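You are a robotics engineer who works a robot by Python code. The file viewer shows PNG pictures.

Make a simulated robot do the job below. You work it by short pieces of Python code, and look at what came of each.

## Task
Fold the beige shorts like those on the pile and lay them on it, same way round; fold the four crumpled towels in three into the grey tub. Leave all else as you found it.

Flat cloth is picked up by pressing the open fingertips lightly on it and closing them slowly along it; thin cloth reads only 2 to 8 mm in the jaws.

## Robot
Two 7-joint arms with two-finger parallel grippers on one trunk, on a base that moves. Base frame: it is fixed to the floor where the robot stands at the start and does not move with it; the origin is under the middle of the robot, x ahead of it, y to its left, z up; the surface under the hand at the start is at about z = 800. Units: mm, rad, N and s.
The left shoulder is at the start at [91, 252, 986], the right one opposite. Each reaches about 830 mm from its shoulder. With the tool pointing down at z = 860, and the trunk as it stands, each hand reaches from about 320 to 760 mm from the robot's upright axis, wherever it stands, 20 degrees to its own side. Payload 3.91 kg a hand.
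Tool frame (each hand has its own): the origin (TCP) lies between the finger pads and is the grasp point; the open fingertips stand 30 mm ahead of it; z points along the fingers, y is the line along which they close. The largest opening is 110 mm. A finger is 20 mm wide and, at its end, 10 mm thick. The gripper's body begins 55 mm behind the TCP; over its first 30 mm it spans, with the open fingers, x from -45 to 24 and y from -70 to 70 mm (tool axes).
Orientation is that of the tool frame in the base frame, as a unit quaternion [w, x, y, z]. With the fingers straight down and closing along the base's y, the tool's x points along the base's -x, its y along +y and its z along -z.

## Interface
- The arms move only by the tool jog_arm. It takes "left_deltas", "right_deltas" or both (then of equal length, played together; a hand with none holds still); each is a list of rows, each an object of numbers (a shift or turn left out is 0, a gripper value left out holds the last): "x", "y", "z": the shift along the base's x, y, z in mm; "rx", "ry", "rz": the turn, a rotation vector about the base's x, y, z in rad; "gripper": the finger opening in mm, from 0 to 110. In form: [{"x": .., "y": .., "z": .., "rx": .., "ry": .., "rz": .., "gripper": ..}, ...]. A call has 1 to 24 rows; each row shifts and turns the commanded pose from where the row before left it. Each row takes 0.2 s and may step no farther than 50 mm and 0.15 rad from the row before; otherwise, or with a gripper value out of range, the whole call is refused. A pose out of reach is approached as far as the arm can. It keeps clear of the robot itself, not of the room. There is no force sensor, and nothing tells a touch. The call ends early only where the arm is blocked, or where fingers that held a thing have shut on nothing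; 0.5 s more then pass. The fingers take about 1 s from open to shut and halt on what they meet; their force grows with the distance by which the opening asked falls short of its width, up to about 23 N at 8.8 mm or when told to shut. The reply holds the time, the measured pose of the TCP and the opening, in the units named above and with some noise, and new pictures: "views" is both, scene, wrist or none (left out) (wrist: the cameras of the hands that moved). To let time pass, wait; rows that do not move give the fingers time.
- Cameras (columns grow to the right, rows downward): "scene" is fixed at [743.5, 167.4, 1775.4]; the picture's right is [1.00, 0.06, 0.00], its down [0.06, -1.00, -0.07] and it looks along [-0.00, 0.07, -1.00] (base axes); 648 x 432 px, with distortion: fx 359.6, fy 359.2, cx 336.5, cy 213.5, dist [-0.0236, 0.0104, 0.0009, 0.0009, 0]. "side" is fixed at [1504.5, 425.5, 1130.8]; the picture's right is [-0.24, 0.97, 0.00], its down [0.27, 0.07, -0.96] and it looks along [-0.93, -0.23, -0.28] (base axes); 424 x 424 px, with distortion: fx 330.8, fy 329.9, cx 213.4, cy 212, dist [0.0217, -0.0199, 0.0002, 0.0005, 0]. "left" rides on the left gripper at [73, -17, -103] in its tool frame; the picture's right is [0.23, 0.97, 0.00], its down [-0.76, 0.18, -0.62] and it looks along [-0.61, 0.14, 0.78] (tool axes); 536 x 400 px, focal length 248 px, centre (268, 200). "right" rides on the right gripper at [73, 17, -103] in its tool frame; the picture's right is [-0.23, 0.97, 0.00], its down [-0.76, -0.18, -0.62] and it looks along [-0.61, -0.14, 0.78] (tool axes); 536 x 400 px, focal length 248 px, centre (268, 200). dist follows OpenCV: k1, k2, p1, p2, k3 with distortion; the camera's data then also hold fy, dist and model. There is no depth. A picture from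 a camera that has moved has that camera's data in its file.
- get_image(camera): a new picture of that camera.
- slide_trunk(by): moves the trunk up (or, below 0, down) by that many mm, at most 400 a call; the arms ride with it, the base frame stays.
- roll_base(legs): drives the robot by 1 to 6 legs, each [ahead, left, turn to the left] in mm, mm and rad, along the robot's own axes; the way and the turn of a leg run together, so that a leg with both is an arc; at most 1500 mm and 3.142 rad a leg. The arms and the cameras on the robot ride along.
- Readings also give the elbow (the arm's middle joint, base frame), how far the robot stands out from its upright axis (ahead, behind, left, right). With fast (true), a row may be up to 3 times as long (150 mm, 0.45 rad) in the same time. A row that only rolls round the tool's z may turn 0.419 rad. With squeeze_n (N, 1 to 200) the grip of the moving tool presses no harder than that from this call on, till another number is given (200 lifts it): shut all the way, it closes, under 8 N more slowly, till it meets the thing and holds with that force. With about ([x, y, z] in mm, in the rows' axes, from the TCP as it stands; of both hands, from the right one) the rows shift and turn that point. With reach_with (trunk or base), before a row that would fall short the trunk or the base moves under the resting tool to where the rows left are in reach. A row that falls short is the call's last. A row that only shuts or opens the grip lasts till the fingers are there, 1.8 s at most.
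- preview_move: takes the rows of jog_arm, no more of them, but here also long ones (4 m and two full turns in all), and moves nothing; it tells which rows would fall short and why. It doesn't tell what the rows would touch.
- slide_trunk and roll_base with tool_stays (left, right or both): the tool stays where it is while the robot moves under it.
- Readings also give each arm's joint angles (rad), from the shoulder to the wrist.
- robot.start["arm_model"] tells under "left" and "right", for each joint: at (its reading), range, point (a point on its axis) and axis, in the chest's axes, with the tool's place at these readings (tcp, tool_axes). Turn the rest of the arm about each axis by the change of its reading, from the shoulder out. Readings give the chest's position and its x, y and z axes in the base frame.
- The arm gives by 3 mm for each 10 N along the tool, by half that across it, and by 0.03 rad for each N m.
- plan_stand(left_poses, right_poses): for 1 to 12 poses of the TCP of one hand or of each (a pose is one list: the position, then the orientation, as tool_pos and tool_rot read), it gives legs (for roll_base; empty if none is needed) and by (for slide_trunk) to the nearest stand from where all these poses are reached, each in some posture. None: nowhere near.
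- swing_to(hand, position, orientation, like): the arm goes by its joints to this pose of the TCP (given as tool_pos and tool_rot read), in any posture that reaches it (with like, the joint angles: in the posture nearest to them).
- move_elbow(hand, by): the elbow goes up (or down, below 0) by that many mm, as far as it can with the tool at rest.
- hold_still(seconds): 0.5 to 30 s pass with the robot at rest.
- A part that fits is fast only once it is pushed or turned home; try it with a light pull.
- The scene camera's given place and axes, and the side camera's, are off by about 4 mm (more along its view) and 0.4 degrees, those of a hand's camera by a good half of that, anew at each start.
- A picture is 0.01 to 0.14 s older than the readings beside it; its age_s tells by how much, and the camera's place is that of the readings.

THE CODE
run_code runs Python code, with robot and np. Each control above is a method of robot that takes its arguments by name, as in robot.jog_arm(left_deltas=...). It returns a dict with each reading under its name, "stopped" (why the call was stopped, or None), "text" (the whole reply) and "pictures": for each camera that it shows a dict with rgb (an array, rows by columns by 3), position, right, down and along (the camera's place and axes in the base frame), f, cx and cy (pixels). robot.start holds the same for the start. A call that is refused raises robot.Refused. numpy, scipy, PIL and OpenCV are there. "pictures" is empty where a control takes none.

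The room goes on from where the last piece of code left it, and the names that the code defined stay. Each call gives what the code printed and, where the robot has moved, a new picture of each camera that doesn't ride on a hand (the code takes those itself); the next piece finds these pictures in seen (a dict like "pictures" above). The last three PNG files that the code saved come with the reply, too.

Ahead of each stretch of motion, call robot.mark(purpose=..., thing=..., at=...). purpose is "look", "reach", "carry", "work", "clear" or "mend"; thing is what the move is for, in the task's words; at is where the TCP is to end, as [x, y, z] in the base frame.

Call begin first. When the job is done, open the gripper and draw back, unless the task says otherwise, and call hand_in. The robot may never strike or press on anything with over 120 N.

Request:
begin()

```text
The code runs in /workdir/runs/start0.
clock: 0.0
left_tool_pos: [506.1, 254.0, 1036.9]
left_tool_rot: [0.001, -0.001, 1.0, -0.002]
left_finger_gap: 110.0
left_joint angles: [2.806, 0.787, -1.674, 1.644, -1.117, 1.852, -2.238]
left_elbow: [303.9, 466.0, 1127.9]
right_tool_pos: [502.9, -86.3, 949.2]
right_tool_rot: [-0.001, 0.004, 1.0, 0.0]
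right_finger_gap: 110.0
right_joint angles: [2.532, 0.443, -1.531, 1.689, -1.255, 1.712, -1.859]
right_elbow: [387.0, -367.9, 1087.2]
trunk travel left (down, up): [-244.0, 270.0]
robot x, y, heading: [0.8, 2.6, -0.003]
stands out: [560.0, 320.0, 540.0, 430.0]
chest position: [74.6, -0.0, 997.7]
chest axes: [[0.8038, 0.0, -0.5949], [0.0, 1.0, 0.0], [0.5949, 0.0, 0.8038]]
at 0 s; pictures: scene, side
```

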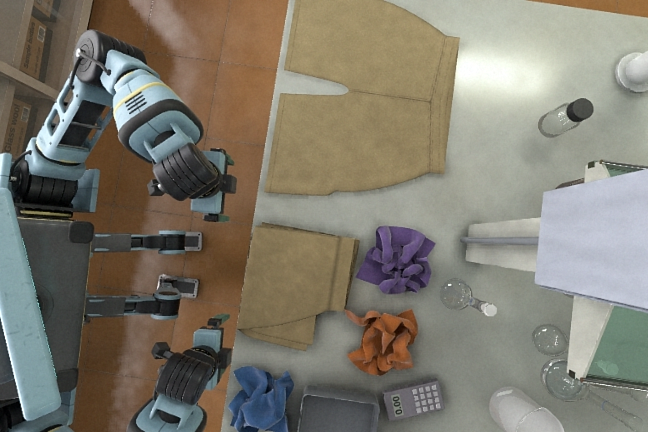

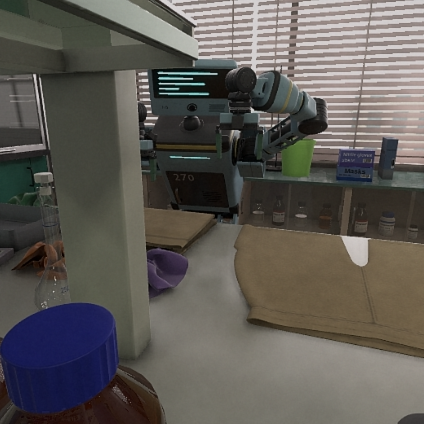

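```python
from PIL import Image
import cv2, json
print(robot.start.keys())
print(robot.start['text'])
print(robot.start['arm_model'])
P={}
for c in ['scene','side','left','right']:
    r=robot.get_image(camera=c)
    p=r['pictures'][c]; P[c]=p
    print(c,{k:v for k,v in p.items() if k!='rgb'})
def save(p,name,s=2,crop=None):
    a=p['rgb'] if isinstance(p,dict) else p
    if crop: a=a[crop[1]:crop[3],crop[0]:crop[2]]
    Image.fromarray(np.ascontiguousarray(a)).resize((int(a.shape[1]*s),int(a.shape[0]*s)),Image.LANCZOS).save(name)
save(P['scene'],'scene.png',2.5);save(P['left'],'left.png',2);save(P['right'],'right.png',2)
```

```text
dict_keys(['stopped', 'text', 'clock', 'left_tool_pos', 'left_tool_rot', 'left_finger_gap', 'left_joint angles', 'left_elbow', 'right_tool_pos', 'right_tool_rot', 'right_finger_gap', 'right_joint angles', 'right_elbow', 'trunk travel left (down, up)', 'robot x, y, heading', 'stands out', 'chest position', 'chest axes', 'pictures', 'arm_model'])
clock: 0.0
left_tool_pos: [506.1, 254.0, 1036.9]
left_tool_rot: [0.001, -0.001, 1.0, -0.002]
left_finger_gap: 110.0
left_joint angles: [2.806, 0.787, -1.674, 1.644, -1.117, 1.852, -2.238]
left_elbow: [303.9, 466.0, 1127.9]
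right_tool_pos: [502.9, -86.3, 949.2]
right_tool_rot: [-0.001, 0.004, 1.0, 0.0]
right_finger_gap: 110.0
right_joint angles: [2.532, 0.443, -1.531, 1.689, -1.255, 1.712, -1.859]
right_elbow: [387.0, -367.9, 1087.2]
trunk travel left (down, up): [-244.0, 270.0]
robot x, y, heading: [0.8, 2.6, -0.003]
stands out: [560.0, 320.0, 540.0, 430.0]
chest position: [74.6, -0.0, 997.7]
chest axes: [[0.8038, 0.0, -0.5949], [0.0, 1.0, 0.0], [0.5949, 0.0, 0.8038]]
{'left': {'at': [2.80666, 0.78627, -1.67342, 1.6441, -1.11684, 1.85214, -2.23716], 'range': [[-1.15192, 2.96706], [-0.40143, 2.56563], [-2.56563, 2.56563], [0.03491, 2.51327], [-2.86234, 2.86234], [-2.00713, 2.00713], [-3.00197, 3.00197]], 'point': [[20.0, 182.0, 0.0], [20.0, 252.0, 0.0], [43.2, 322.7, 66.6], [107.1, 466.5, 241.0], [145.3, 412.1, 319.4], [210.1, 254.8, 440.7], [242.9, 254.6, 396.6]], 'axis': [[0.0, -1.0, 0.0], [-0.9444, 0.0, 0.3287], [-0.2322, -0.7077, -0.6672], [0.9156, 0.0723, -0.3954], [-0.3102, 0.7527, -0.5807], [0.6313, 0.6198, 0.4661], [-0.5967, 0.0043, 0.8025]], 'slides': [False, False, False, False, False, False, False], 'tcp': [323.5, 254.0, 288.2], 'tool_axes': [[-0.8025, -0.0021, -0.5967], [0.0008, 1.0, -0.0047], [0.5967, -0.0043, -0.8025]]}, 'right': {'at': [2.53282, 0.44279, -1.53048, 1.68896, -1.25437, 1.71199, -1.85912], 'range': [[-1.15192, 2.96706], [-0.40143, 2.56563], [-2.56563, 2.56563], [0.03491, 2.51327], [-2.86234, 2.86234], [-2.00713, 2.00713], [-3.00197, 3.00197]], 'point': [[20.0, -182.0, 0.0], [20.0, -252.0, 0.0], [71.6, -294.8, 74.0], [198.3, -367.5, 257.9], [229.1, -284.0, 309.3], [260.4, -86.2, 368.7], [293.0, -86.2, 324.4]], 'axis': [[0.0, -1.0, 0.0], [0.8203, 0.0, -0.5719], [0.5167, -0.4285, 0.7412], [-0.8296, -0.0365, 0.5572], [0.1494, 0.947, 0.2844], [-0.7695, 0.292, -0.568],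 [0.5938, -0.0007, -0.8046]], 'slides': [False, False, False, False, False, False, False], 'tcp': [373.2, -86.3, 215.8], 'tool_axes': [[-0.8046, 0.008, -0.5937], [0.0068, 1.0, 0.0042], [0.5938, -0.0007, -0.8046]]}}
scene {'position': array([ 743.5,  167.4, 1775.4]), 'right': array([0.9979, 0.0641, 0.    ]), 'down': array([ 0.0639, -0.9957, -0.0675]), 'along': array([-0.0043,  0.0673, -0.9977]), 'f': 359.6, 'cx': 336.5, 'cy': 213.5, 'fy': 359.2, 'dist': array([-0.0236,  0.0104,  0.0009,  0.0009,  0.    ]), 'model': 'radial', 'age_s': 0.135}
side {'position': array([1504.5,  425.5, 1130.8]), 'right': array([-0.2403,  0.9707,  0.    ]), 'down': array([ 0.2689,  0.0666, -0.9609]), 'along': array([-0.9327, -0.2309, -0.2771]), 'f': 330.8, 'cx': 213.4, 'cy': 212.0, 'fy': 329.9, 'dist': array([ 0.0217, -0.0199,  0.0002,  0.0005,  0.    ]), 'model': 'radial', 'age_s': 0.134}
left {'position': array([ 432.8,  236.2, 1139.9]), 'right': array([-0.2286,  0.9735, -0.0047]), 'down': array([0.7592, 0.1813, 0.6251]), 'along': array([ 0.6094,  0.1393, -0.7805]), 'f': 247.6, 'cx': 268.0, 'cy': 200.0, 'age_s': 0.137}
right {'position': array([ 429.7,  -69.6, 1051.9]), 'right': array([ 2.355e-01,  9.719e-01, -5.000e-04]), 'down': array([ 0.7601, -0.1838,  0.6233]), 'along': array([ 0.6057, -0.1472, -0.7819]), 'f': 247.6, 'cx': 268.0, 'cy': 200.0, 'age_s': 0.121}
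at 0 s; pictures: scene.png, left.png, right.png
```

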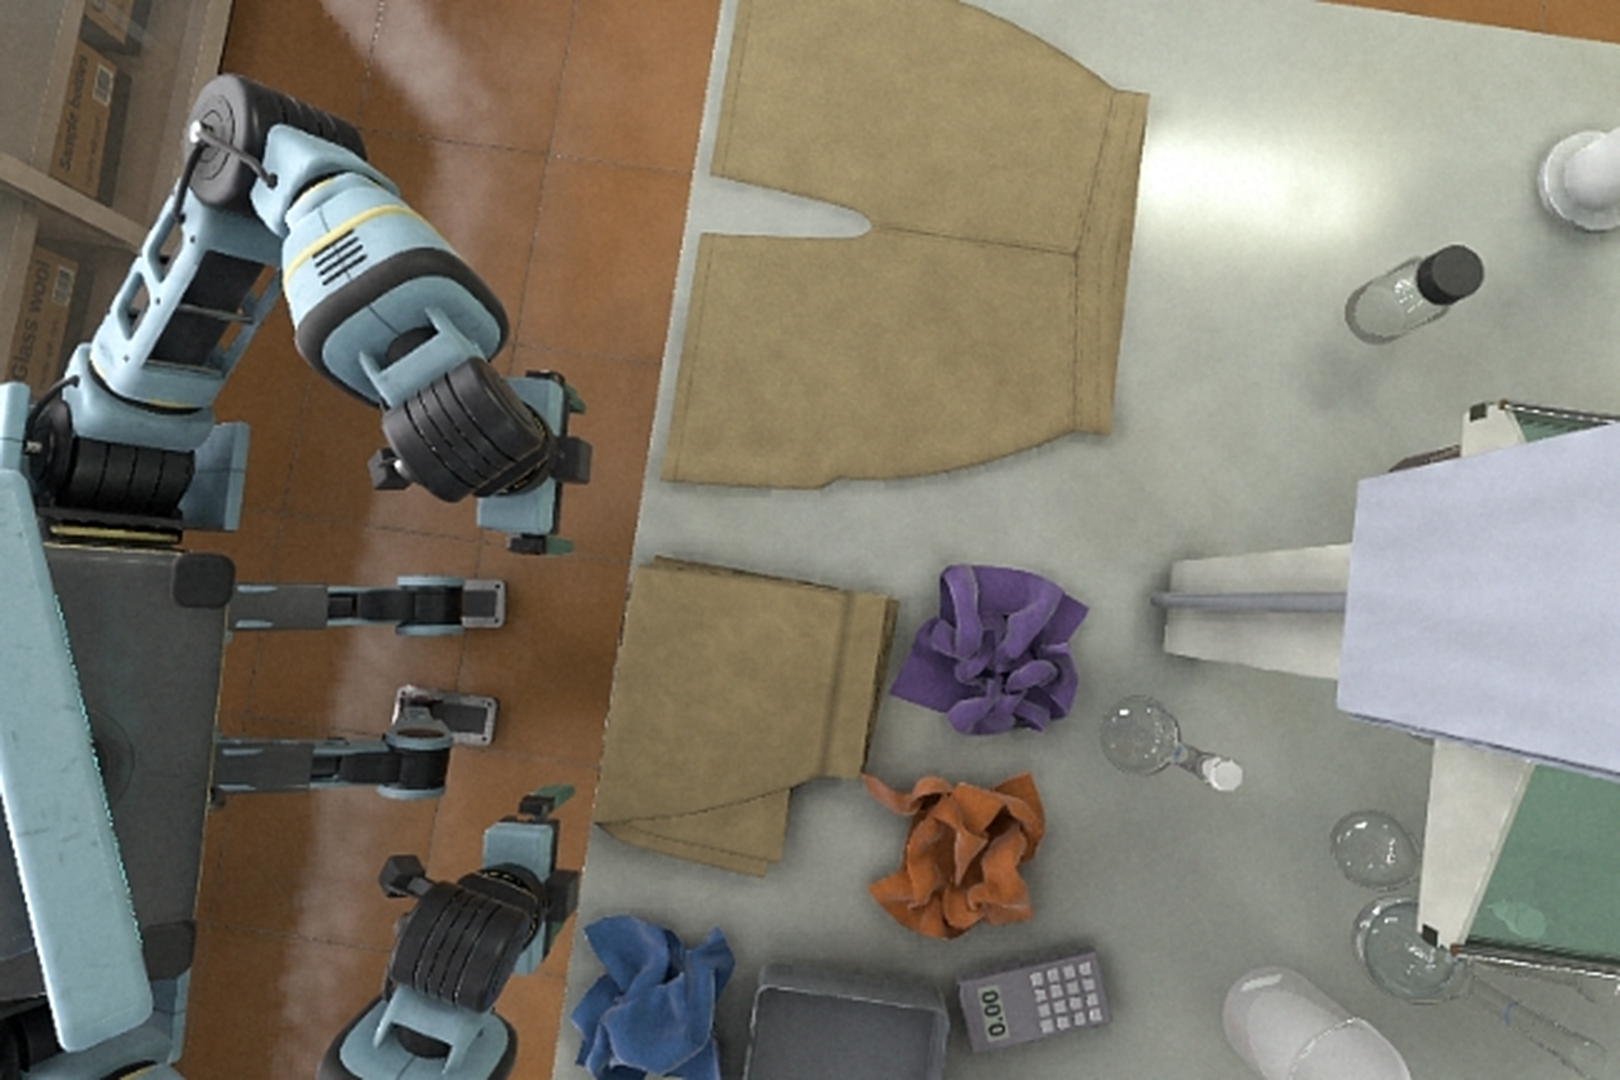

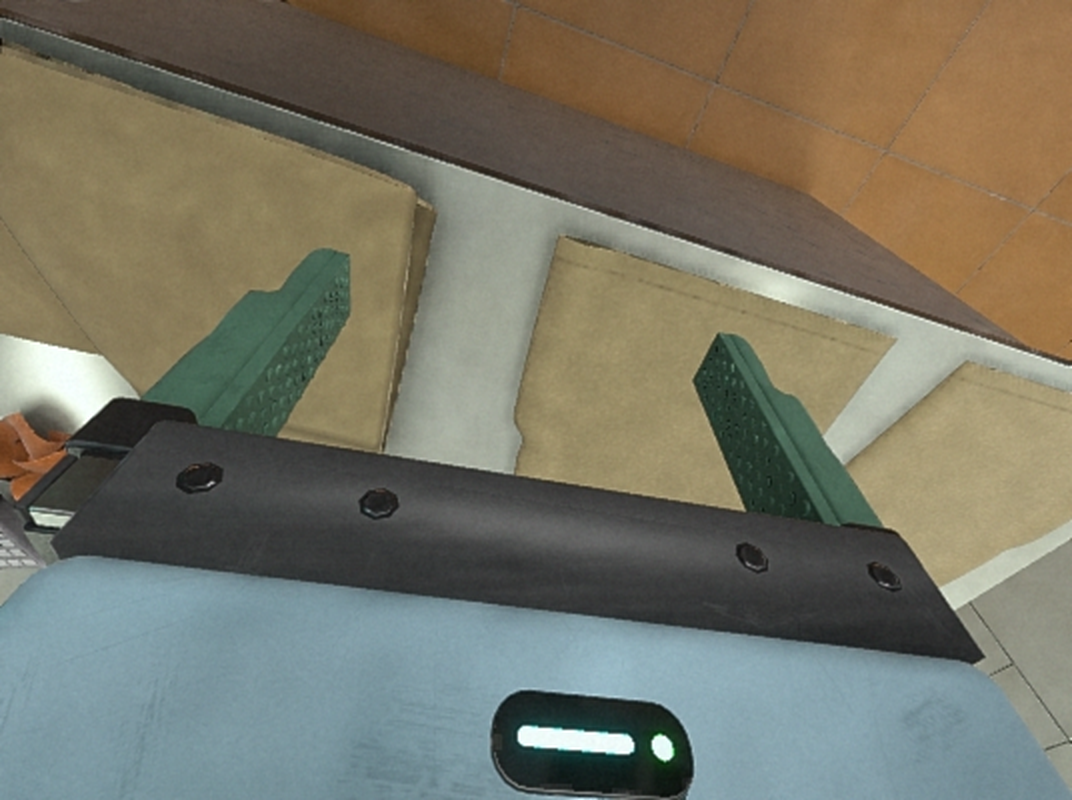

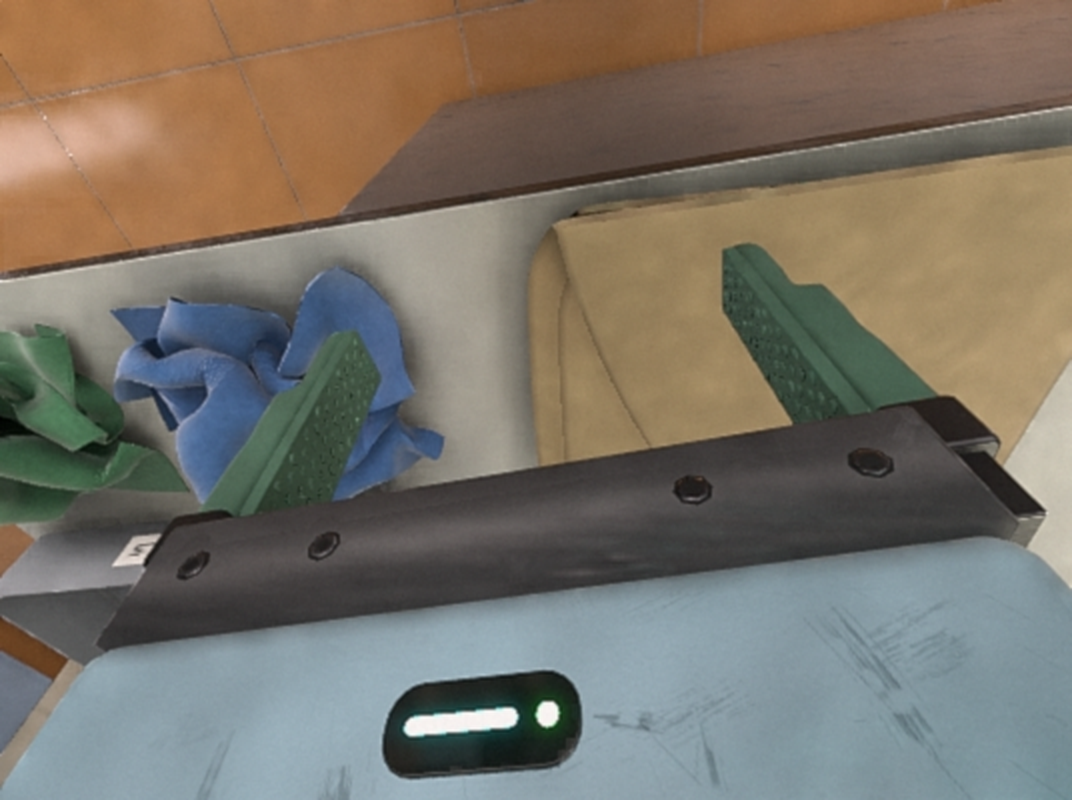

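```python
from PIL import ImageDraw
from scipy.spatial.transform import Rotation as Rot
def Kd(p):
    K=np.array([[p['f'],0,p['cx']],[0,p.get('fy',p['f']),p['cy']],[0,0,1.]])
    return K,np.array(p.get('dist',np.zeros(5)),float)
def Rm(p):
    R=np.array([p['right'],p['down'],p['along']],float)
    u,s,vt=np.linalg.svd(R); return u@vt
def proj(p,X):
    X=np.atleast_2d(np.array(X,float)); K,d=Kd(p)
    c=(X-p['position'])@Rm(p).T
    z=np.maximum(c[:,2],1e-3); x=c[:,0]/z;y=c[:,1]/z; r2=x*x+y*y
    k=1+d[0]*r2+d[1]*r2*r2+d[4]*r2**3
    xd=x*k+2*d[2]*x*y+d[3]*(r2+2*x*x); yd=y*k+d[2]*(r2+2*y*y)+2*d[3]*x*y
    uv=np.stack([K[0,0]*xd+K[0,2],K[1,1]*yd+K[1,2]],1)
    uv[(c[:,2]<=1)|(r2>4)]=-1000
    return uv
def ray(p,uv):
    K,d=Kd(p); uv=np.atleast_2d(np.array(uv,float))
    n=cv2.undistortPoints(uv.reshape(-1,1,2),K,d).reshape(-1,2)
    v=np.c_[n,np.ones(len(n))]@Rm(p); return v/np.linalg.norm(v,axis=1)[:,None]
def onz(p,uv,z=800):
    v=ray(p,uv); t=(z-p['position'][2])/v[:,2]; return p['position']+v*t[:,None]
def tri(obs):
    A=np.zeros((3,3));b=np.zeros(3)
    for p,uv in obs:
        v=ray(p,uv)[0];M=np.eye(3)-np.outer(v,v);A+=M;b+=M@p['position']
    X=np.linalg.solve(A,b)
    return X,[np.round(proj(p,X)[0]-uv,1) for p,uv in obs]
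def ortho(p,xr,yr,z=800,s=1.5,name=None,grid=50,marks=None):
    # picture: up = +x, left = +y (as the robot sees it)
    W=int((yr[1]-yr[0])*s);H=int((xr[1]-xr[0])*s)
    ys=yr[1]-(np.arange(W)+.5)/s; xs=xr[1]-(np.arange(H)+.5)/s
    Y,X=np.meshgrid(ys,xs)
    uv=proj(p,np.c_[X.ravel(),Y.ravel(),np.full(X.size,z)])
    im=cv2.remap(np.ascontiguousarray(p['rgb']),uv[:,0].reshape(H,W).astype(np.float32),uv[:,1].reshape(H,W).astype(np.float32),cv2.INTER_CUBIC)
    if name:
        I=Image.fromarray(im);D=ImageDraw.Draw(I,'RGBA')
        if grid:
            for x in range(int(np.ceil(xr[0]/grid)*grid),int(xr[1])+1,grid):
                v=(xr[1]-x)*s;D.line([(0,v),(W,v)],fill=(255,255,255,50));D.text((2,v-11),str(x),fill=(255,255,0,255))
            for y in range(int(np.ceil(yr[0]/grid)*grid),int(yr[1])+1,grid):
                u=(yr[1]-y)*s;D.line([(u,0),(u,H)],fill=(255,255,255,50));D.text((u+2,2),str(y),fill=(255,255,0,255))
        for m in (marks or []):
            u=(yr[1]-m[1])*s;v=(xr[1]-m[0])*s;D.ellipse([u-3,v-3,u+3,v+3],outline=(255,0,0,255))
        I.save(name)
    return im
P0=dict(P)
ortho(P['scene'],(450,1500),(-450,900),800,1.2,'o.png')
save(P['side'],'side.png',3)
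save(P['scene'],'pile.png',7,(225,205,375,365))
```

```text
at 0 s; pictures: o.png, side.png, pile.png
```

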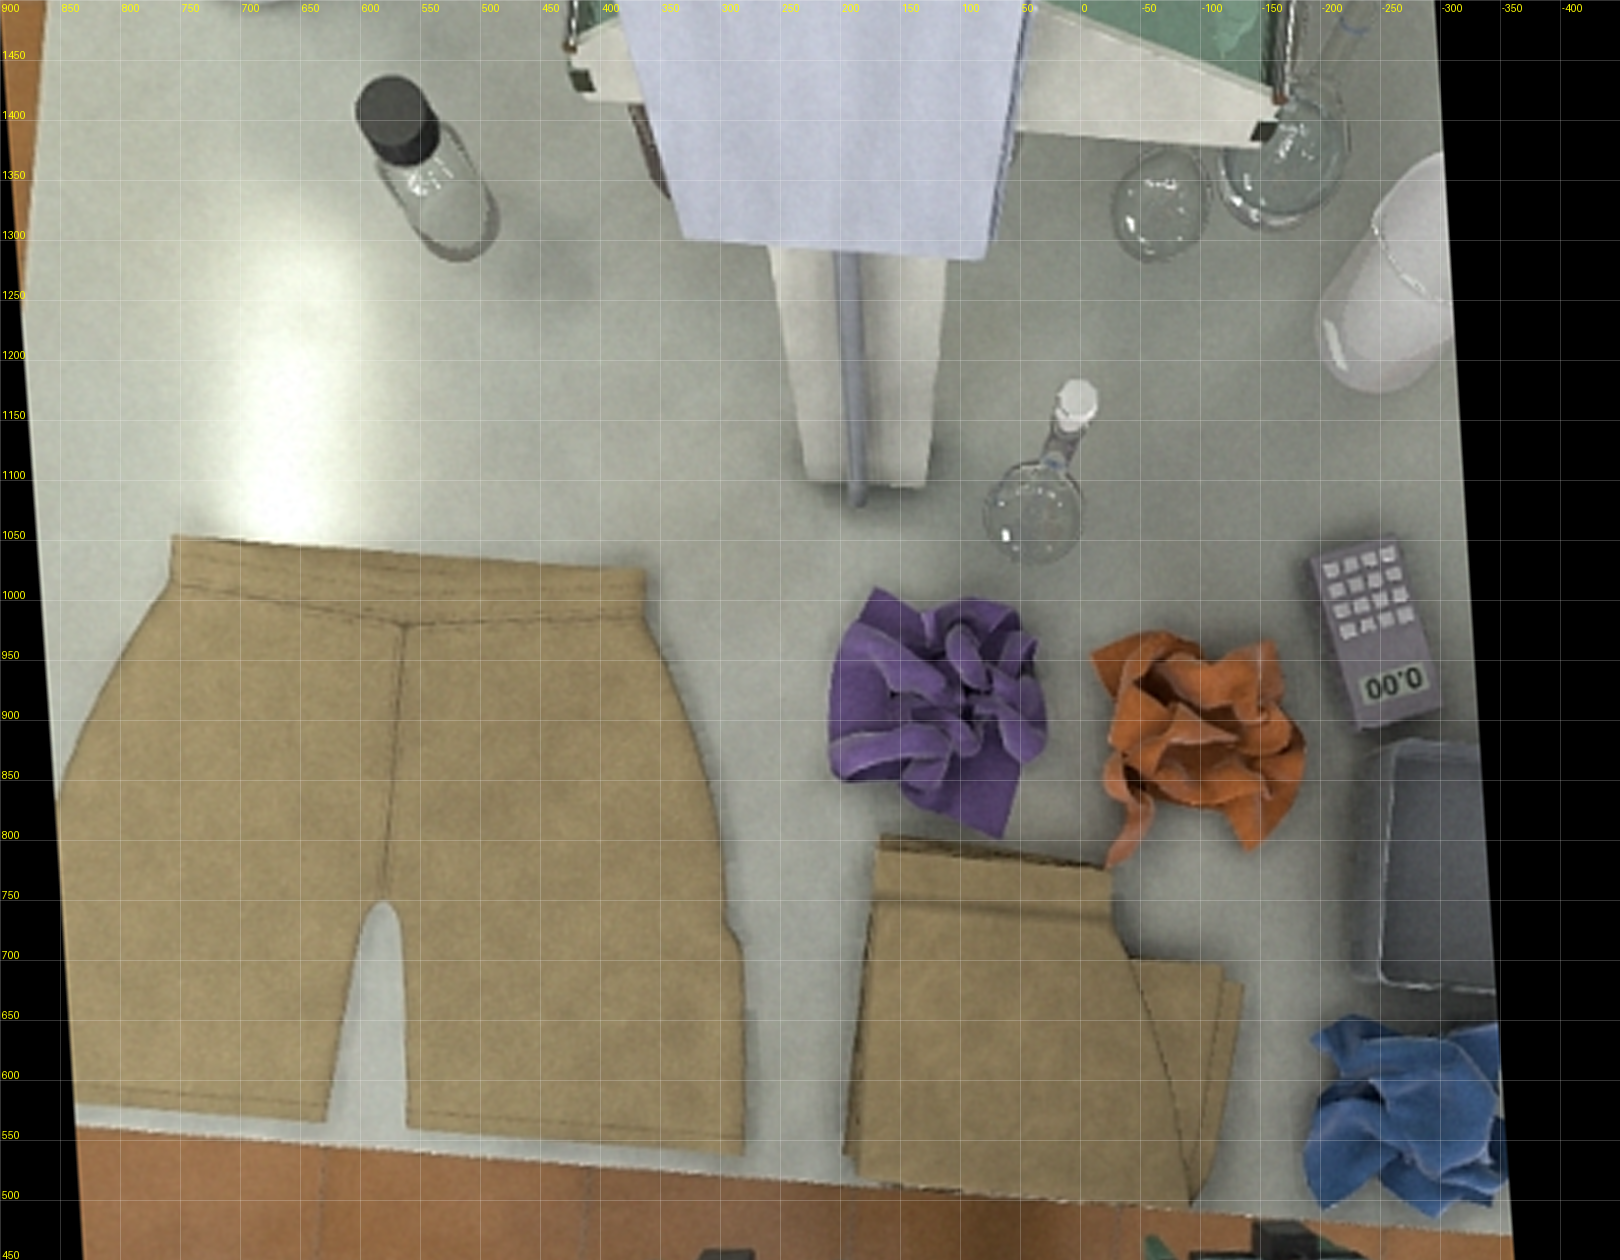

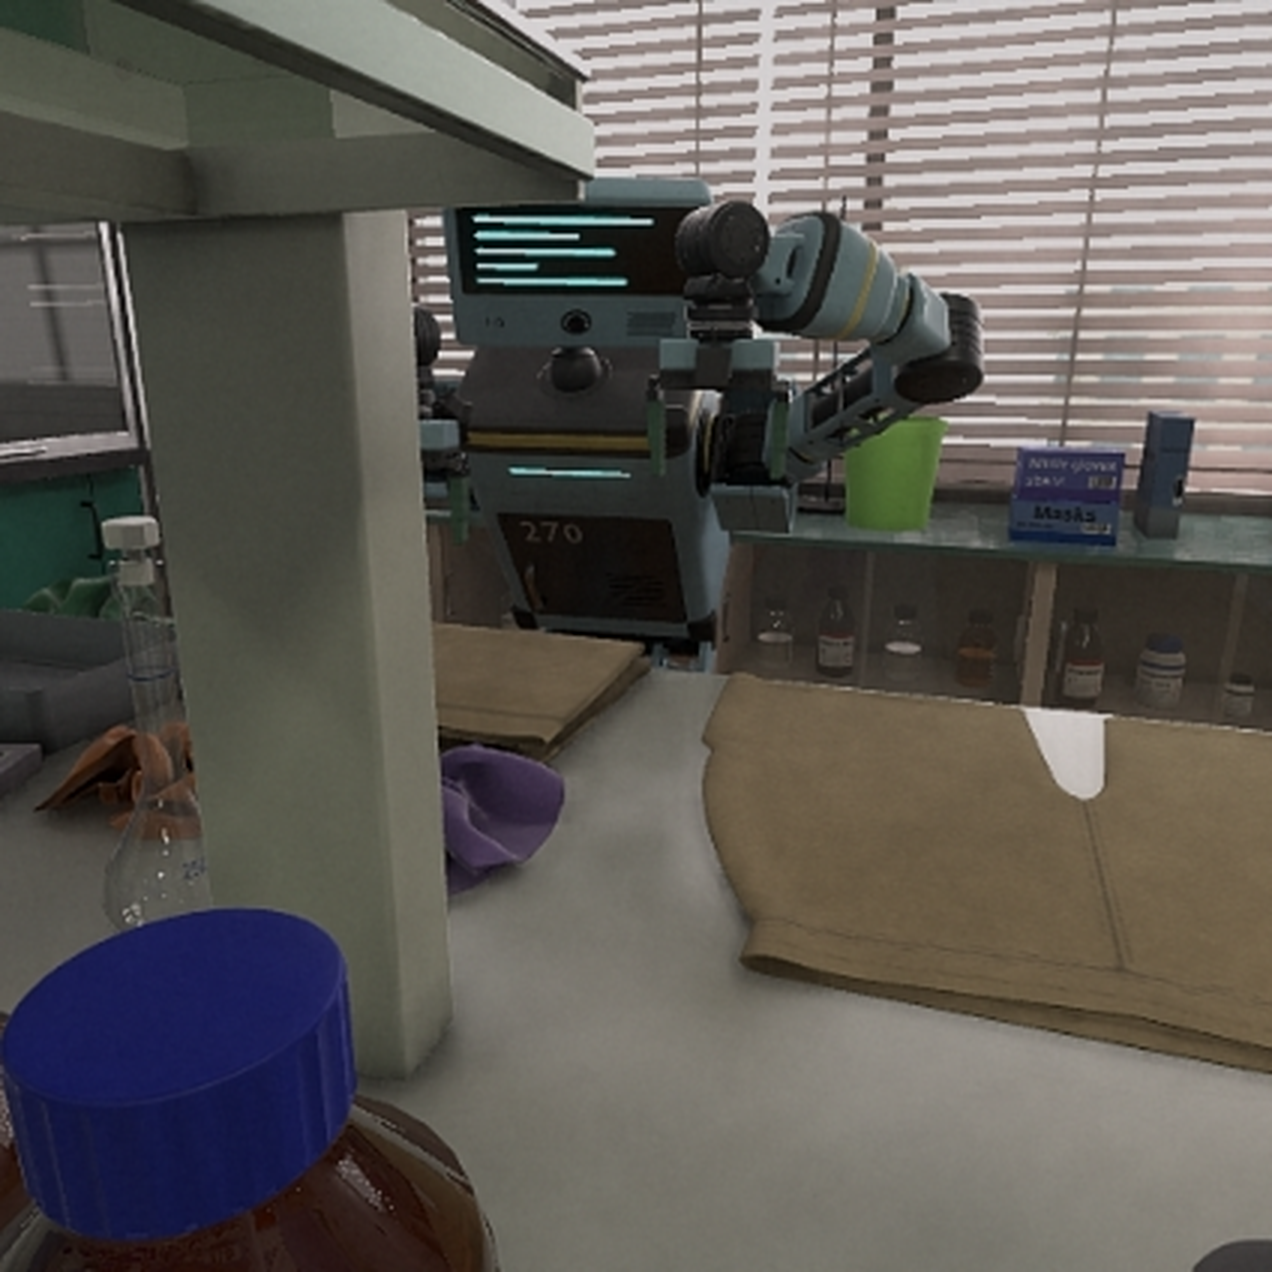

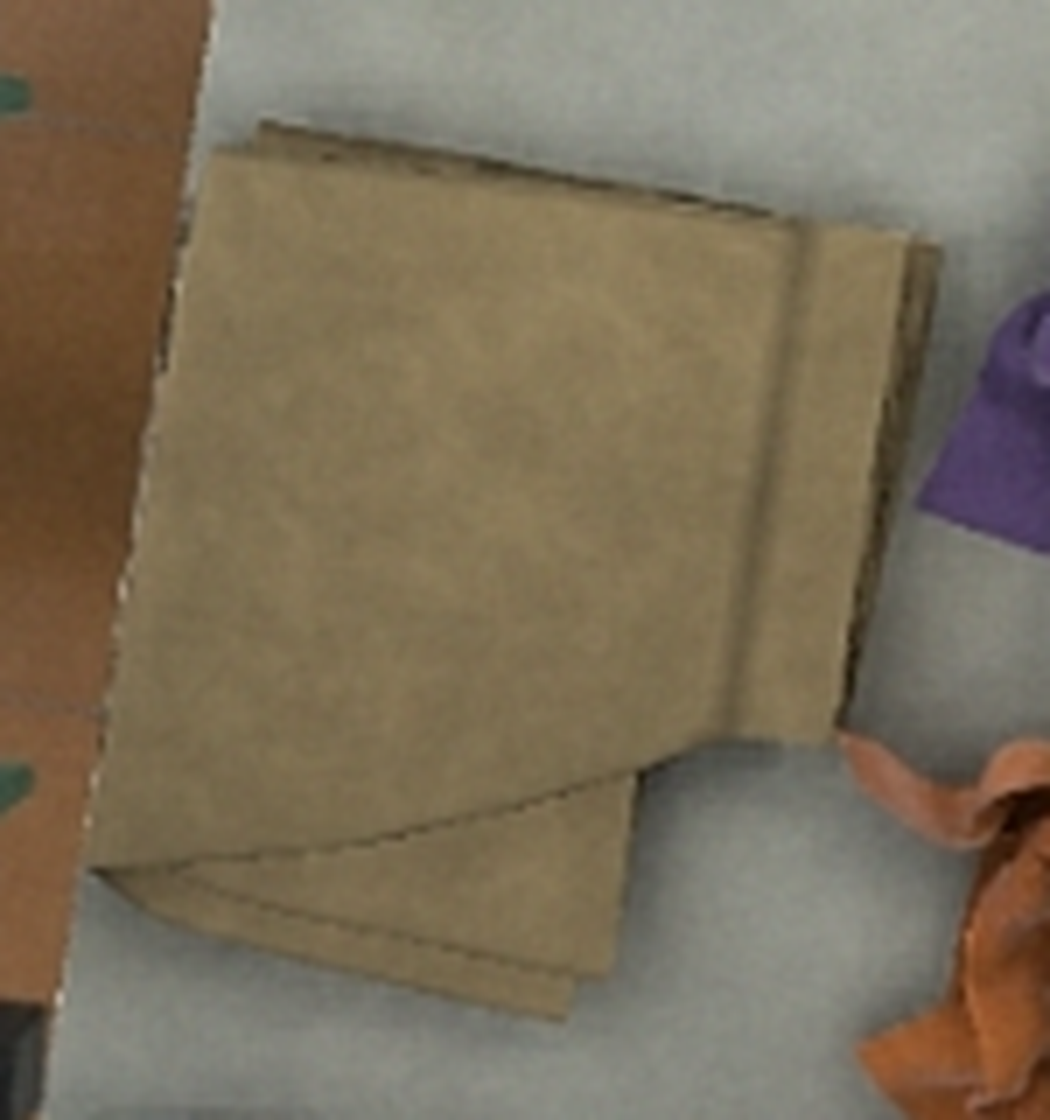

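```python
S=P0['scene'];L=P0['left'];R_=P0['right'];SD=P0['side']
print('hem outer',tri([(S,np.array([662,480])/2.5),(L,np.array([561,237])/2)]))
print('hem inner',tri([(S,np.array([701,234])/2.5),(L,np.array([896,340])/2)]))
print('hem inner2',tri([(S,np.array([712,175])/2.5),(L,np.array([968,362])/2)]))
print('crotch',tri([(S,np.array([872,226])/2.5),(SD,np.array([1086,799])/3)]))
print('waist corner',tri([(S,np.array([1110,434])/2.5),(SD,np.array([742,960])/3)]))
print('waist V',tri([(S,np.array([1077,254])/2.5),(SD,np.array([1124,970])/3)]))
print('pile near left',tri([(S,np.array([225+212/7,205+152/7])),(L,np.array([415,190])/2),(SD,np.array([643,645])/3)]))
print('pile near right',tri([(S,np.array([225+92/7,205+872/7])),(R_,np.array([553,224])/2)]))
print('pile far left',tri([(S,np.array([225+910/7,205+232/7])),(SD,np.array([548,738])/3)]))
print('feet',onz(S,np.array([[505,600],[497,720]])/2.5,30))
print('cab',onz(L,np.array([[810,192],[300,0]])/2,0),onz(R_,np.array([[442,105],[1000,0]])/2,0))
print('edge',onz(L,np.array([[0,18],[1072,362]])/2,800),onz(R_,np.array([[0,278],[1072,103]])/2,800))
print('flask top',tri([(S,np.array([1222,772])/2.5),(SD,np.array([130,520])/3)]))
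print('shelf',tri([(S,np.array([1470,408])/2.5),(SD,np.array([593,115])/3)]))
ortho(R_,(400,900),(-800,250),800,1.4,'o.png')
ortho(L,(400,900),(-200,1000),800,1.3,'o2.png')
help(robot)
```

```text
hem outer (array([544.61540259, 277.2554723 , 822.87729227]), [array([ 0. , -0.1]), array([-0.2, -0.1])])
hem inner (array([565.20446853, 551.51958924, 813.51751934]), [array([0.5, 0.6]), array([ 1.6, -0.2])])
hem inner2 (array([571.04455126, 621.47735037, 811.57498687]), [array([0.2, 0.3]), array([ 0.7, -0.1])])
crotch (array([751.4608718 , 583.67391156, 800.7800969 ]), [array([ 0.1, -1.5]), array([-1.8,  0.4])])
waist corner (array([1024.97068478,  362.94417872,  804.41574886]), [array([-0.1, -0.7]), array([-1.2,  0.1])])
waist V (array([981.18835216, 565.23202281, 802.449374  ]), [array([ 0.2, -1.3]), array([-2.2,  0.4])])
pile near left (array([531.09126659, 184.98529824, 833.10496939]), [array([ 0.9, -0.8]), array([ 0.4, -2.1]), array([-0.8, -0.4])])
pile near right (array([504.99510655, -82.27816411, 834.73675718]), [array([-0.2, -0.9]), array([-2.2,  1.6])])
pile far left (array([791.77371762, 170.63581573, 827.01984904]), [array([-0.1, -0.4]), array([-0.5,  0. ])])
feet [[  91.80139941  114.59414769   30.        ]
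 [  96.5414754  -116.52469469   30.        ]]
cab [[ 611.61051241  892.23663499    0.        ]
 [ 526.16561269 -182.26592201    0.        ]] [[ 528.41495709 -272.25088516    0.        ]
 [ 603.44766602  676.36148279    0.        ]]
edge [[506.09316981 -48.73290012 800.        ]
 [556.64095409 716.98953471 800.        ]] [[ 473.76808086 -380.47546514  800.        ]
 [ 517.86514419  151.5056984   800.        ]]
flask top (array([1061.03314378,   41.73307772, 1042.99554654]), [array([1.2, 1.5]), array([2.4, 0.7])])
shelf (array([1138.48716903,  315.31398733, 1208.90277802]), [array([-0.3, -1.6]), array([-2.5,  0.1])])
Help on Robot in module __main__ object:

class Robot(builtins.object)
 |  Methods defined here:
 |
 |  __getattr__(self, name)
 |
 |  __init__(self)
 |      Initialize self.  See help(type(self)) for accurate signature.
 |
 |  ----------------------------------------------------------------------
 |  Data descriptors defined here:
 |
 |  __dict__
 |      dictionary for instance variables
 |
 |  __weakref__
 |      list of weak references to the object
 |
 |  ----------------------------------------------------------------------
 |  Data and other attributes defined here:
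 |
 |  Refused = <class '__main__.Refused'>
at 0 s; pictures: o.png, o2.png
```

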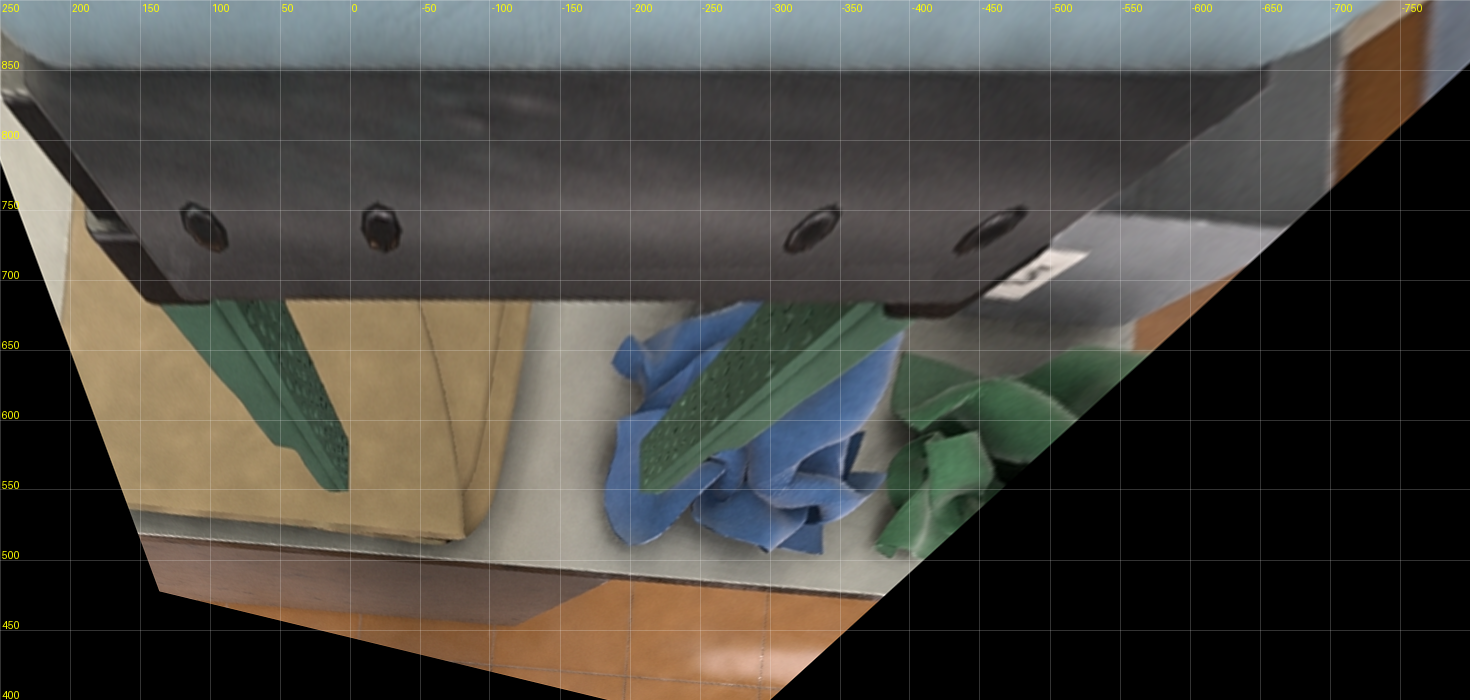

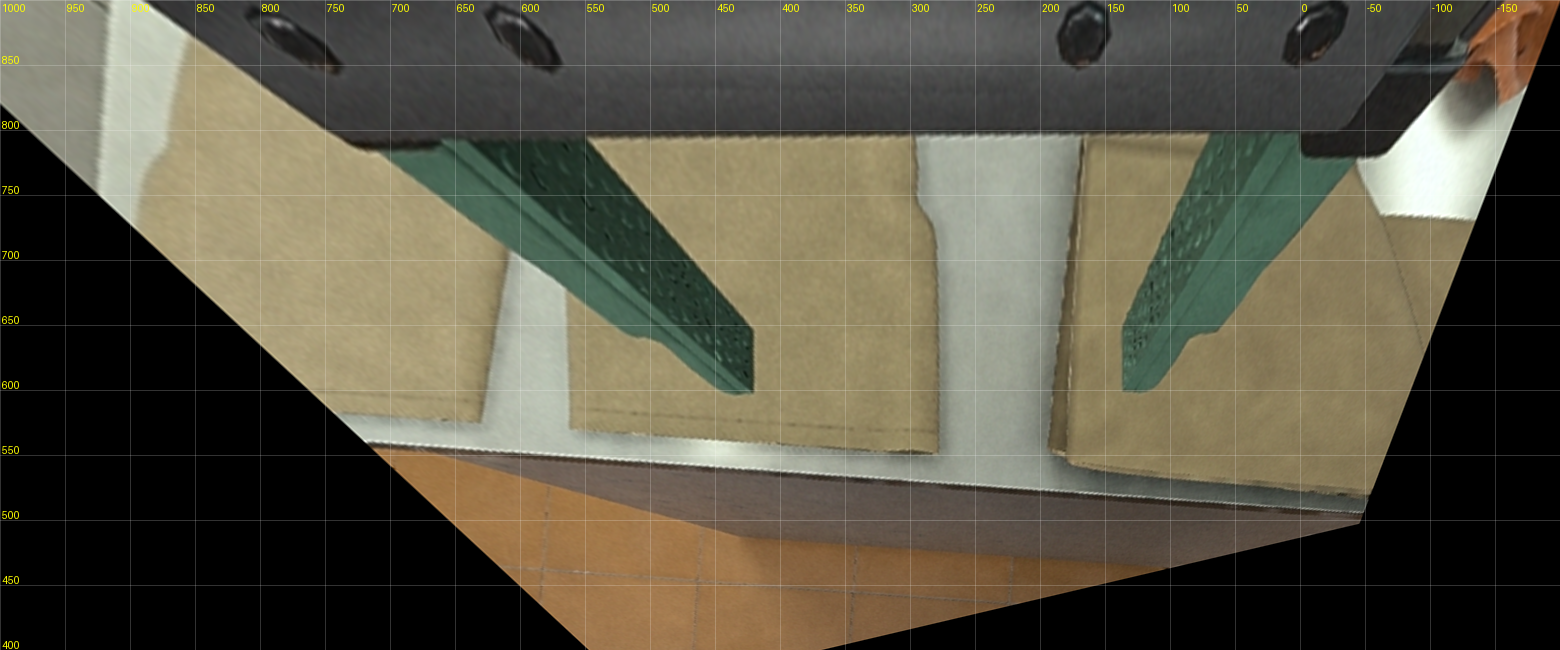

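```python
from scipy.optimize import least_squares
AM=robot.start['arm_model']
def q2R(q): return Rot.from_quat([q[1],q[2],q[3],q[0]])
def R2q(R):
    q=R.as_quat(); return [float(q[3]),float(q[0]),float(q[1]),float(q[2])]
RD=q2R([0,0,1,0])
def rz(d): return Rot.from_euler('z',d,degrees=True)
def ry(d): return Rot.from_euler('y',d,degrees=True)
def rx(d): return Rot.from_euler('x',d,degrees=True)
def ori(yaw=0,fwd=0,side=0):
    # yaw about z; fwd>0: fingers point ahead (tilt about the closing axis); side>0: fingers point to the hand's left
    return rz(yaw)*rx(side)*ry(-fwd)*RD
def tcp(tip,R): return np.array(tip,float)-30*R.apply([0,0,1])
def fk(hand,q):
    m=AM[hand]; Rr=np.eye(3); t=np.zeros(3); pts=[]
    for i in range(7):
        p=np.array(m['point'][i]); a=np.array(m['axis'][i]); a=a/np.linalg.norm(a)
        pts.append(Rr@p+t)
        Ri=Rot.from_rotvec(a*(q[i]-m['at'][i])).as_matrix()
        t=t+Rr@(p-Ri@p); Rr=Rr@Ri
    return Rr@np.array(m['tcp'])+t, Rr@np.array(m['tool_axes']).T, np.array(pts)
st=robot.start
Cp=np.array(st['chest position']);Ca=np.array(st['chest axes']).T
for h in ['left','right']:
    p,Rr,pts=fk(h,st[h+'_joint angles']); print(Ca@p+Cp,np.round(Ca@Rr,2),np.round(pts@Ca.T+Cp))
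def pose(p,R): return [float(v) for v in p]+R2q(R)
u=np.array([0.9973,-0.0730,0]);v=np.array([0.0730,0.9973,0]);C0=np.array([750,581,0.])
def sh(a,b,z): return C0+a*u+b*v+np.array([0,0,z])
for fw in [0,20,35]:
  for farhand in ['left','right']:
    Rf=ori(-4,fw);Rn=ori(-4,-fw)
    far=[pose(tcp(sh(265,b,z),Rf),Rf) for b,z in [(180,800),(0,920),(-180,810)]]
    near=[pose(tcp(sh(-165,b,z),Rn),Rn) for b,z in [(290,800),(0,980),(-290,810)]]
    try:
        r=robot.plan_stand(left_poses=far if farhand=='left' else near,right_poses=near if farhand=='left' else far)
        print(fw,farhand,r['text'])
    except Exception as e: print(fw,farhand,e)
```

```text
[ 506.19055125  254.36028576 1036.47220329] [[-1. -0.  0.]
 [-0.  1. -0.]
 [-0. -0. -1.]] [[  91.  182.  986.]
 [  91.  252.  986.]
 [ 149.  323. 1025.]
 [ 304.  467. 1127.]
 [ 381.  412. 1168.]
 [ 506.  255. 1227.]
 [ 506.  255. 1172.]]
[503.07929563 -86.49175273 948.64695209] [[-1.    0.01 -0.  ]
 [ 0.01  1.   -0.  ]
 [ 0.   -0.   -1.  ]] [[  91. -182.  986.]
 [  91. -252.  986.]
 [ 176. -295. 1015.]
 [ 387. -368. 1087.]
 [ 443. -284. 1110.]
 [ 503.  -86. 1139.]
 [ 503.  -86. 1084.]]
0 left legs: None
by: None
0 right legs: None
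by: None
20 left legs: None
by: None
20 right legs: None
by: None
35 left legs: None
by: None
35 right legs: None
by: None
at 0 s; pictures: scene, side
```

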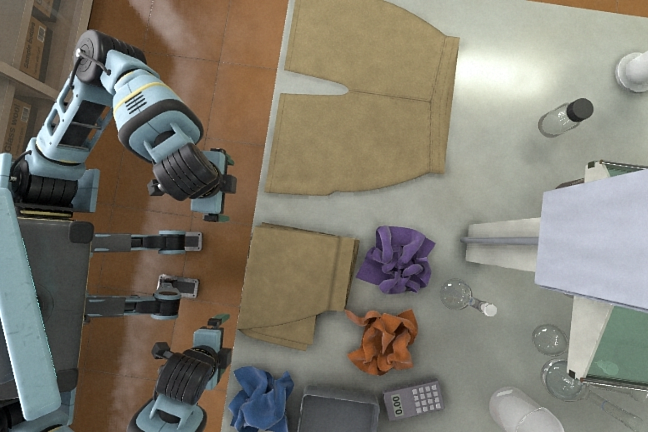

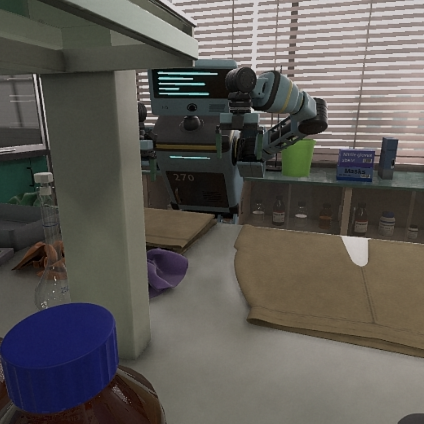

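```python
def row(p0,R0,p1,R1,g=None):
    d=np.array(p1,float)-p0; w=(R1*R0.inv()).as_rotvec()
    r=dict(x=float(d[0]),y=float(d[1]),z=float(d[2]),rx=float(w[0]),ry=float(w[1]),rz=float(w[2]))
    if g is not None: r['gripper']=float(g)
    return r
CMD={h:[np.array(st[h+'_tool_pos']),q2R(st[h+'_tool_rot']),110.] for h in ['left','right']}
def prev(**kw):
    a={}
    for h,ps in kw.items():
        p,R,_=CMD[h];rows=[]
        for p1,R1 in ps:
            rows.append(row(p,R,p1,R1));p,R=np.array(p1,float),R1
        a[h+'_deltas']=rows
    return robot.preview_move(**a)
r=prev(left=[((850,250,830),ori())]);print(r)
r=prev(left=[((250,100,830),ori())]);print(r['text'])
r=prev(left=[((300,250,830),ori())]);print(r['text'])
r=prev(left=[((300,250,1050),ori())]);print(r['text'])
r=prev(left=[((330,0,830),ori())]);print(r['text'])
r=prev(left=[((330,0,1000),ori())]);print(r['text'])
r=prev(left=[((820,250,830),ori(0,30))]);print(r['text'])
for x in [750,780,810,850,900]:
    print(x,robot.plan_stand(left_poses=[pose((x,250,830),ori())])['text'])
```

```text
{'stopped': None, 'text': 'left hand would fall short: row 1 (row 1: joint 7 at its end (1 is at the shoulder); short by 146.0 mm and 0.0 rad; no clear posture reaches the last pose from here; it does with the base 200.0 mm ahead and 0.0 to the left; with reach_with the robot looks for a place from which the rows are in reach)', 'left hand would fall short': 'row 1 (row 1: joint 7 at its end (1 is at the shoulder); short by 146.0 mm and 0.0 rad; no clear posture reaches the last pose from here; it does with the base 200.0 mm ahead and 0.0 to the left; with reach_with the robot looks for a place from which the rows are in reach)', 'pictures': {}}
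left hand would fall short: row 1 (row 1: the arm would meet the robot's body; short by 102.0 mm and 0.0 rad; the last pose is in reach with the trunk moved by 150.0 mm; with reach_with the robot looks for a place from which the rows are in reach)
left hand would fall short: row 1 (row 1: joint 4 at its end (1 is at the shoulder); short by 53.0 mm and 0.0 rad; the last pose is in reach with the trunk moved by -150.0 mm; with reach_with the robot looks for a place from which the rows are in reach)
every row is in reach
every row is in reach
every row is in reach
every row is in reach
750 legs: [[150.0, 0.0, 0.0]]
by: 0.0
780 legs: [[225.0, 0.0, 0.0]]
by: 0.0
810 legs: [[225.0, 0.0, 0.0]]
by: 0.0
850 legs: [[225.0, 0.0, 0.0], [0.0, 0.0, -0.262]]
by: 0.0
900 legs: [[225.0, 0.0, 0.0], [0.0, 0.0, -0.262]]
by: -100.0
at 0 s; pictures: scene, side
```

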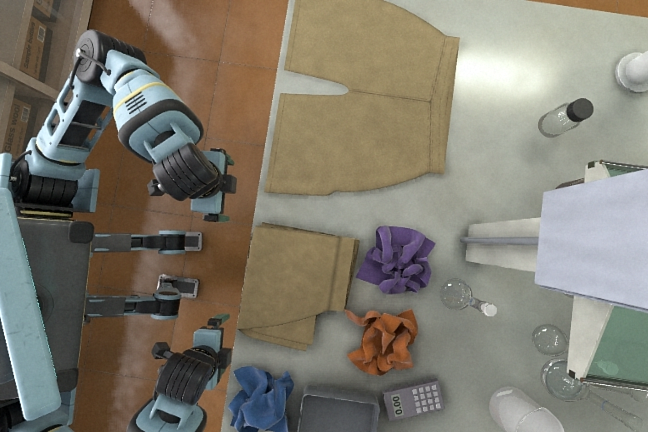

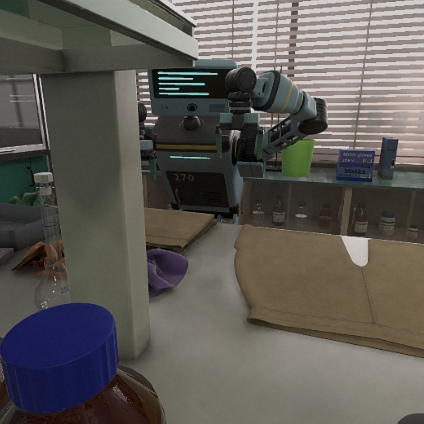

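```python
def legs2pose(legs,b=(0,0,0)):
    x,y,t=b
    for a,l,w in legs:
        if abs(w)<1e-6: dx,dy=a,l
        else: dx=(a*np.sin(w)-l*(1-np.cos(w)))/w; dy=(a*(1-np.cos(w))+l*np.sin(w))/w
        x+=dx*np.cos(t)-dy*np.sin(t);y+=dx*np.sin(t)+dy*np.cos(t);t+=w
    return np.round([x,y,np.degrees(t)])
for fw in [0,30]:
  for farhand in ['left','right']:
   for seg in [(0,),(0,1),(1,2),(2,)]:
    Rf=ori(-4,fw);Rn=ori(-4,0)
    far=[pose(tcp(sh(265,b,z),Rf),Rf) for b,z in [(180,800),(0,920),(-180,810)]]
    near=[pose(tcp(sh(-165,b,z),Rn),Rn) for b,z in [(290,800),(0,980),(-290,810)]]
    far=[far[i] for i in seg];near=[near[i] for i in seg]
    r=robot.plan_stand(left_poses=far if farhand=='left' else near,right_poses=near if farhand=='left' else far)
    print(fw,farhand,seg,r['legs'],r['by'],legs2pose(r['legs']) if r['legs'] else None)
```

```text
0 left (0,) [[525.0, 1200.0, 0.0], [0.0, 0.0, -1.571]] 0.0 [ 525. 1200.  -90.]
0 left (0, 1) [[750.0, 1200.0, 0.0], [0.0, 0.0, -1.571]] 100.0 [ 750. 1200.  -90.]
0 left (1, 2) None None None
0 left (2,) [[225.0, 300.0, 0.0], [0.0, 0.0, -0.524]] 100.0 [225. 300. -30.]
0 right (0,) [[300.0, 825.0, 0.0], [0.0, 0.0, 0.524]] 0.0 [300. 825.  30.]
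0 right (0, 1) None None None
0 right (1, 2) None None None
0 right (2,) None None None
30 left (0,) [[300.0, 825.0, 0.0], [0.0, 0.0, -0.262]] 0.0 [300. 825. -15.]
30 left (0, 1) [[750.0, 1200.0, 0.0], [0.0, 0.0, -1.571]] 100.0 [ 750. 1200.  -90.]
30 left (1, 2) [[300.0, 825.0, 0.0], [0.0, 0.0, -1.047]] 0.0 [300. 825. -60.]
30 left (2,) [[225.0, 300.0, 0.0], [0.0, 0.0, -0.262]] 0.0 [225. 300. -15.]
30 right (0,) [[300.0, 750.0, 0.0], [0.0, 0.0, 0.262]] 0.0 [300. 750.  15.]
30 right (0, 1) None None None
30 right (1, 2) None None None
30 right (2,) [[225.0, 300.0, 0.0], [0.0, 0.0, 0.524]] 100.0 [225. 300.  30.]
at 0 s; pictures: scene, side
```

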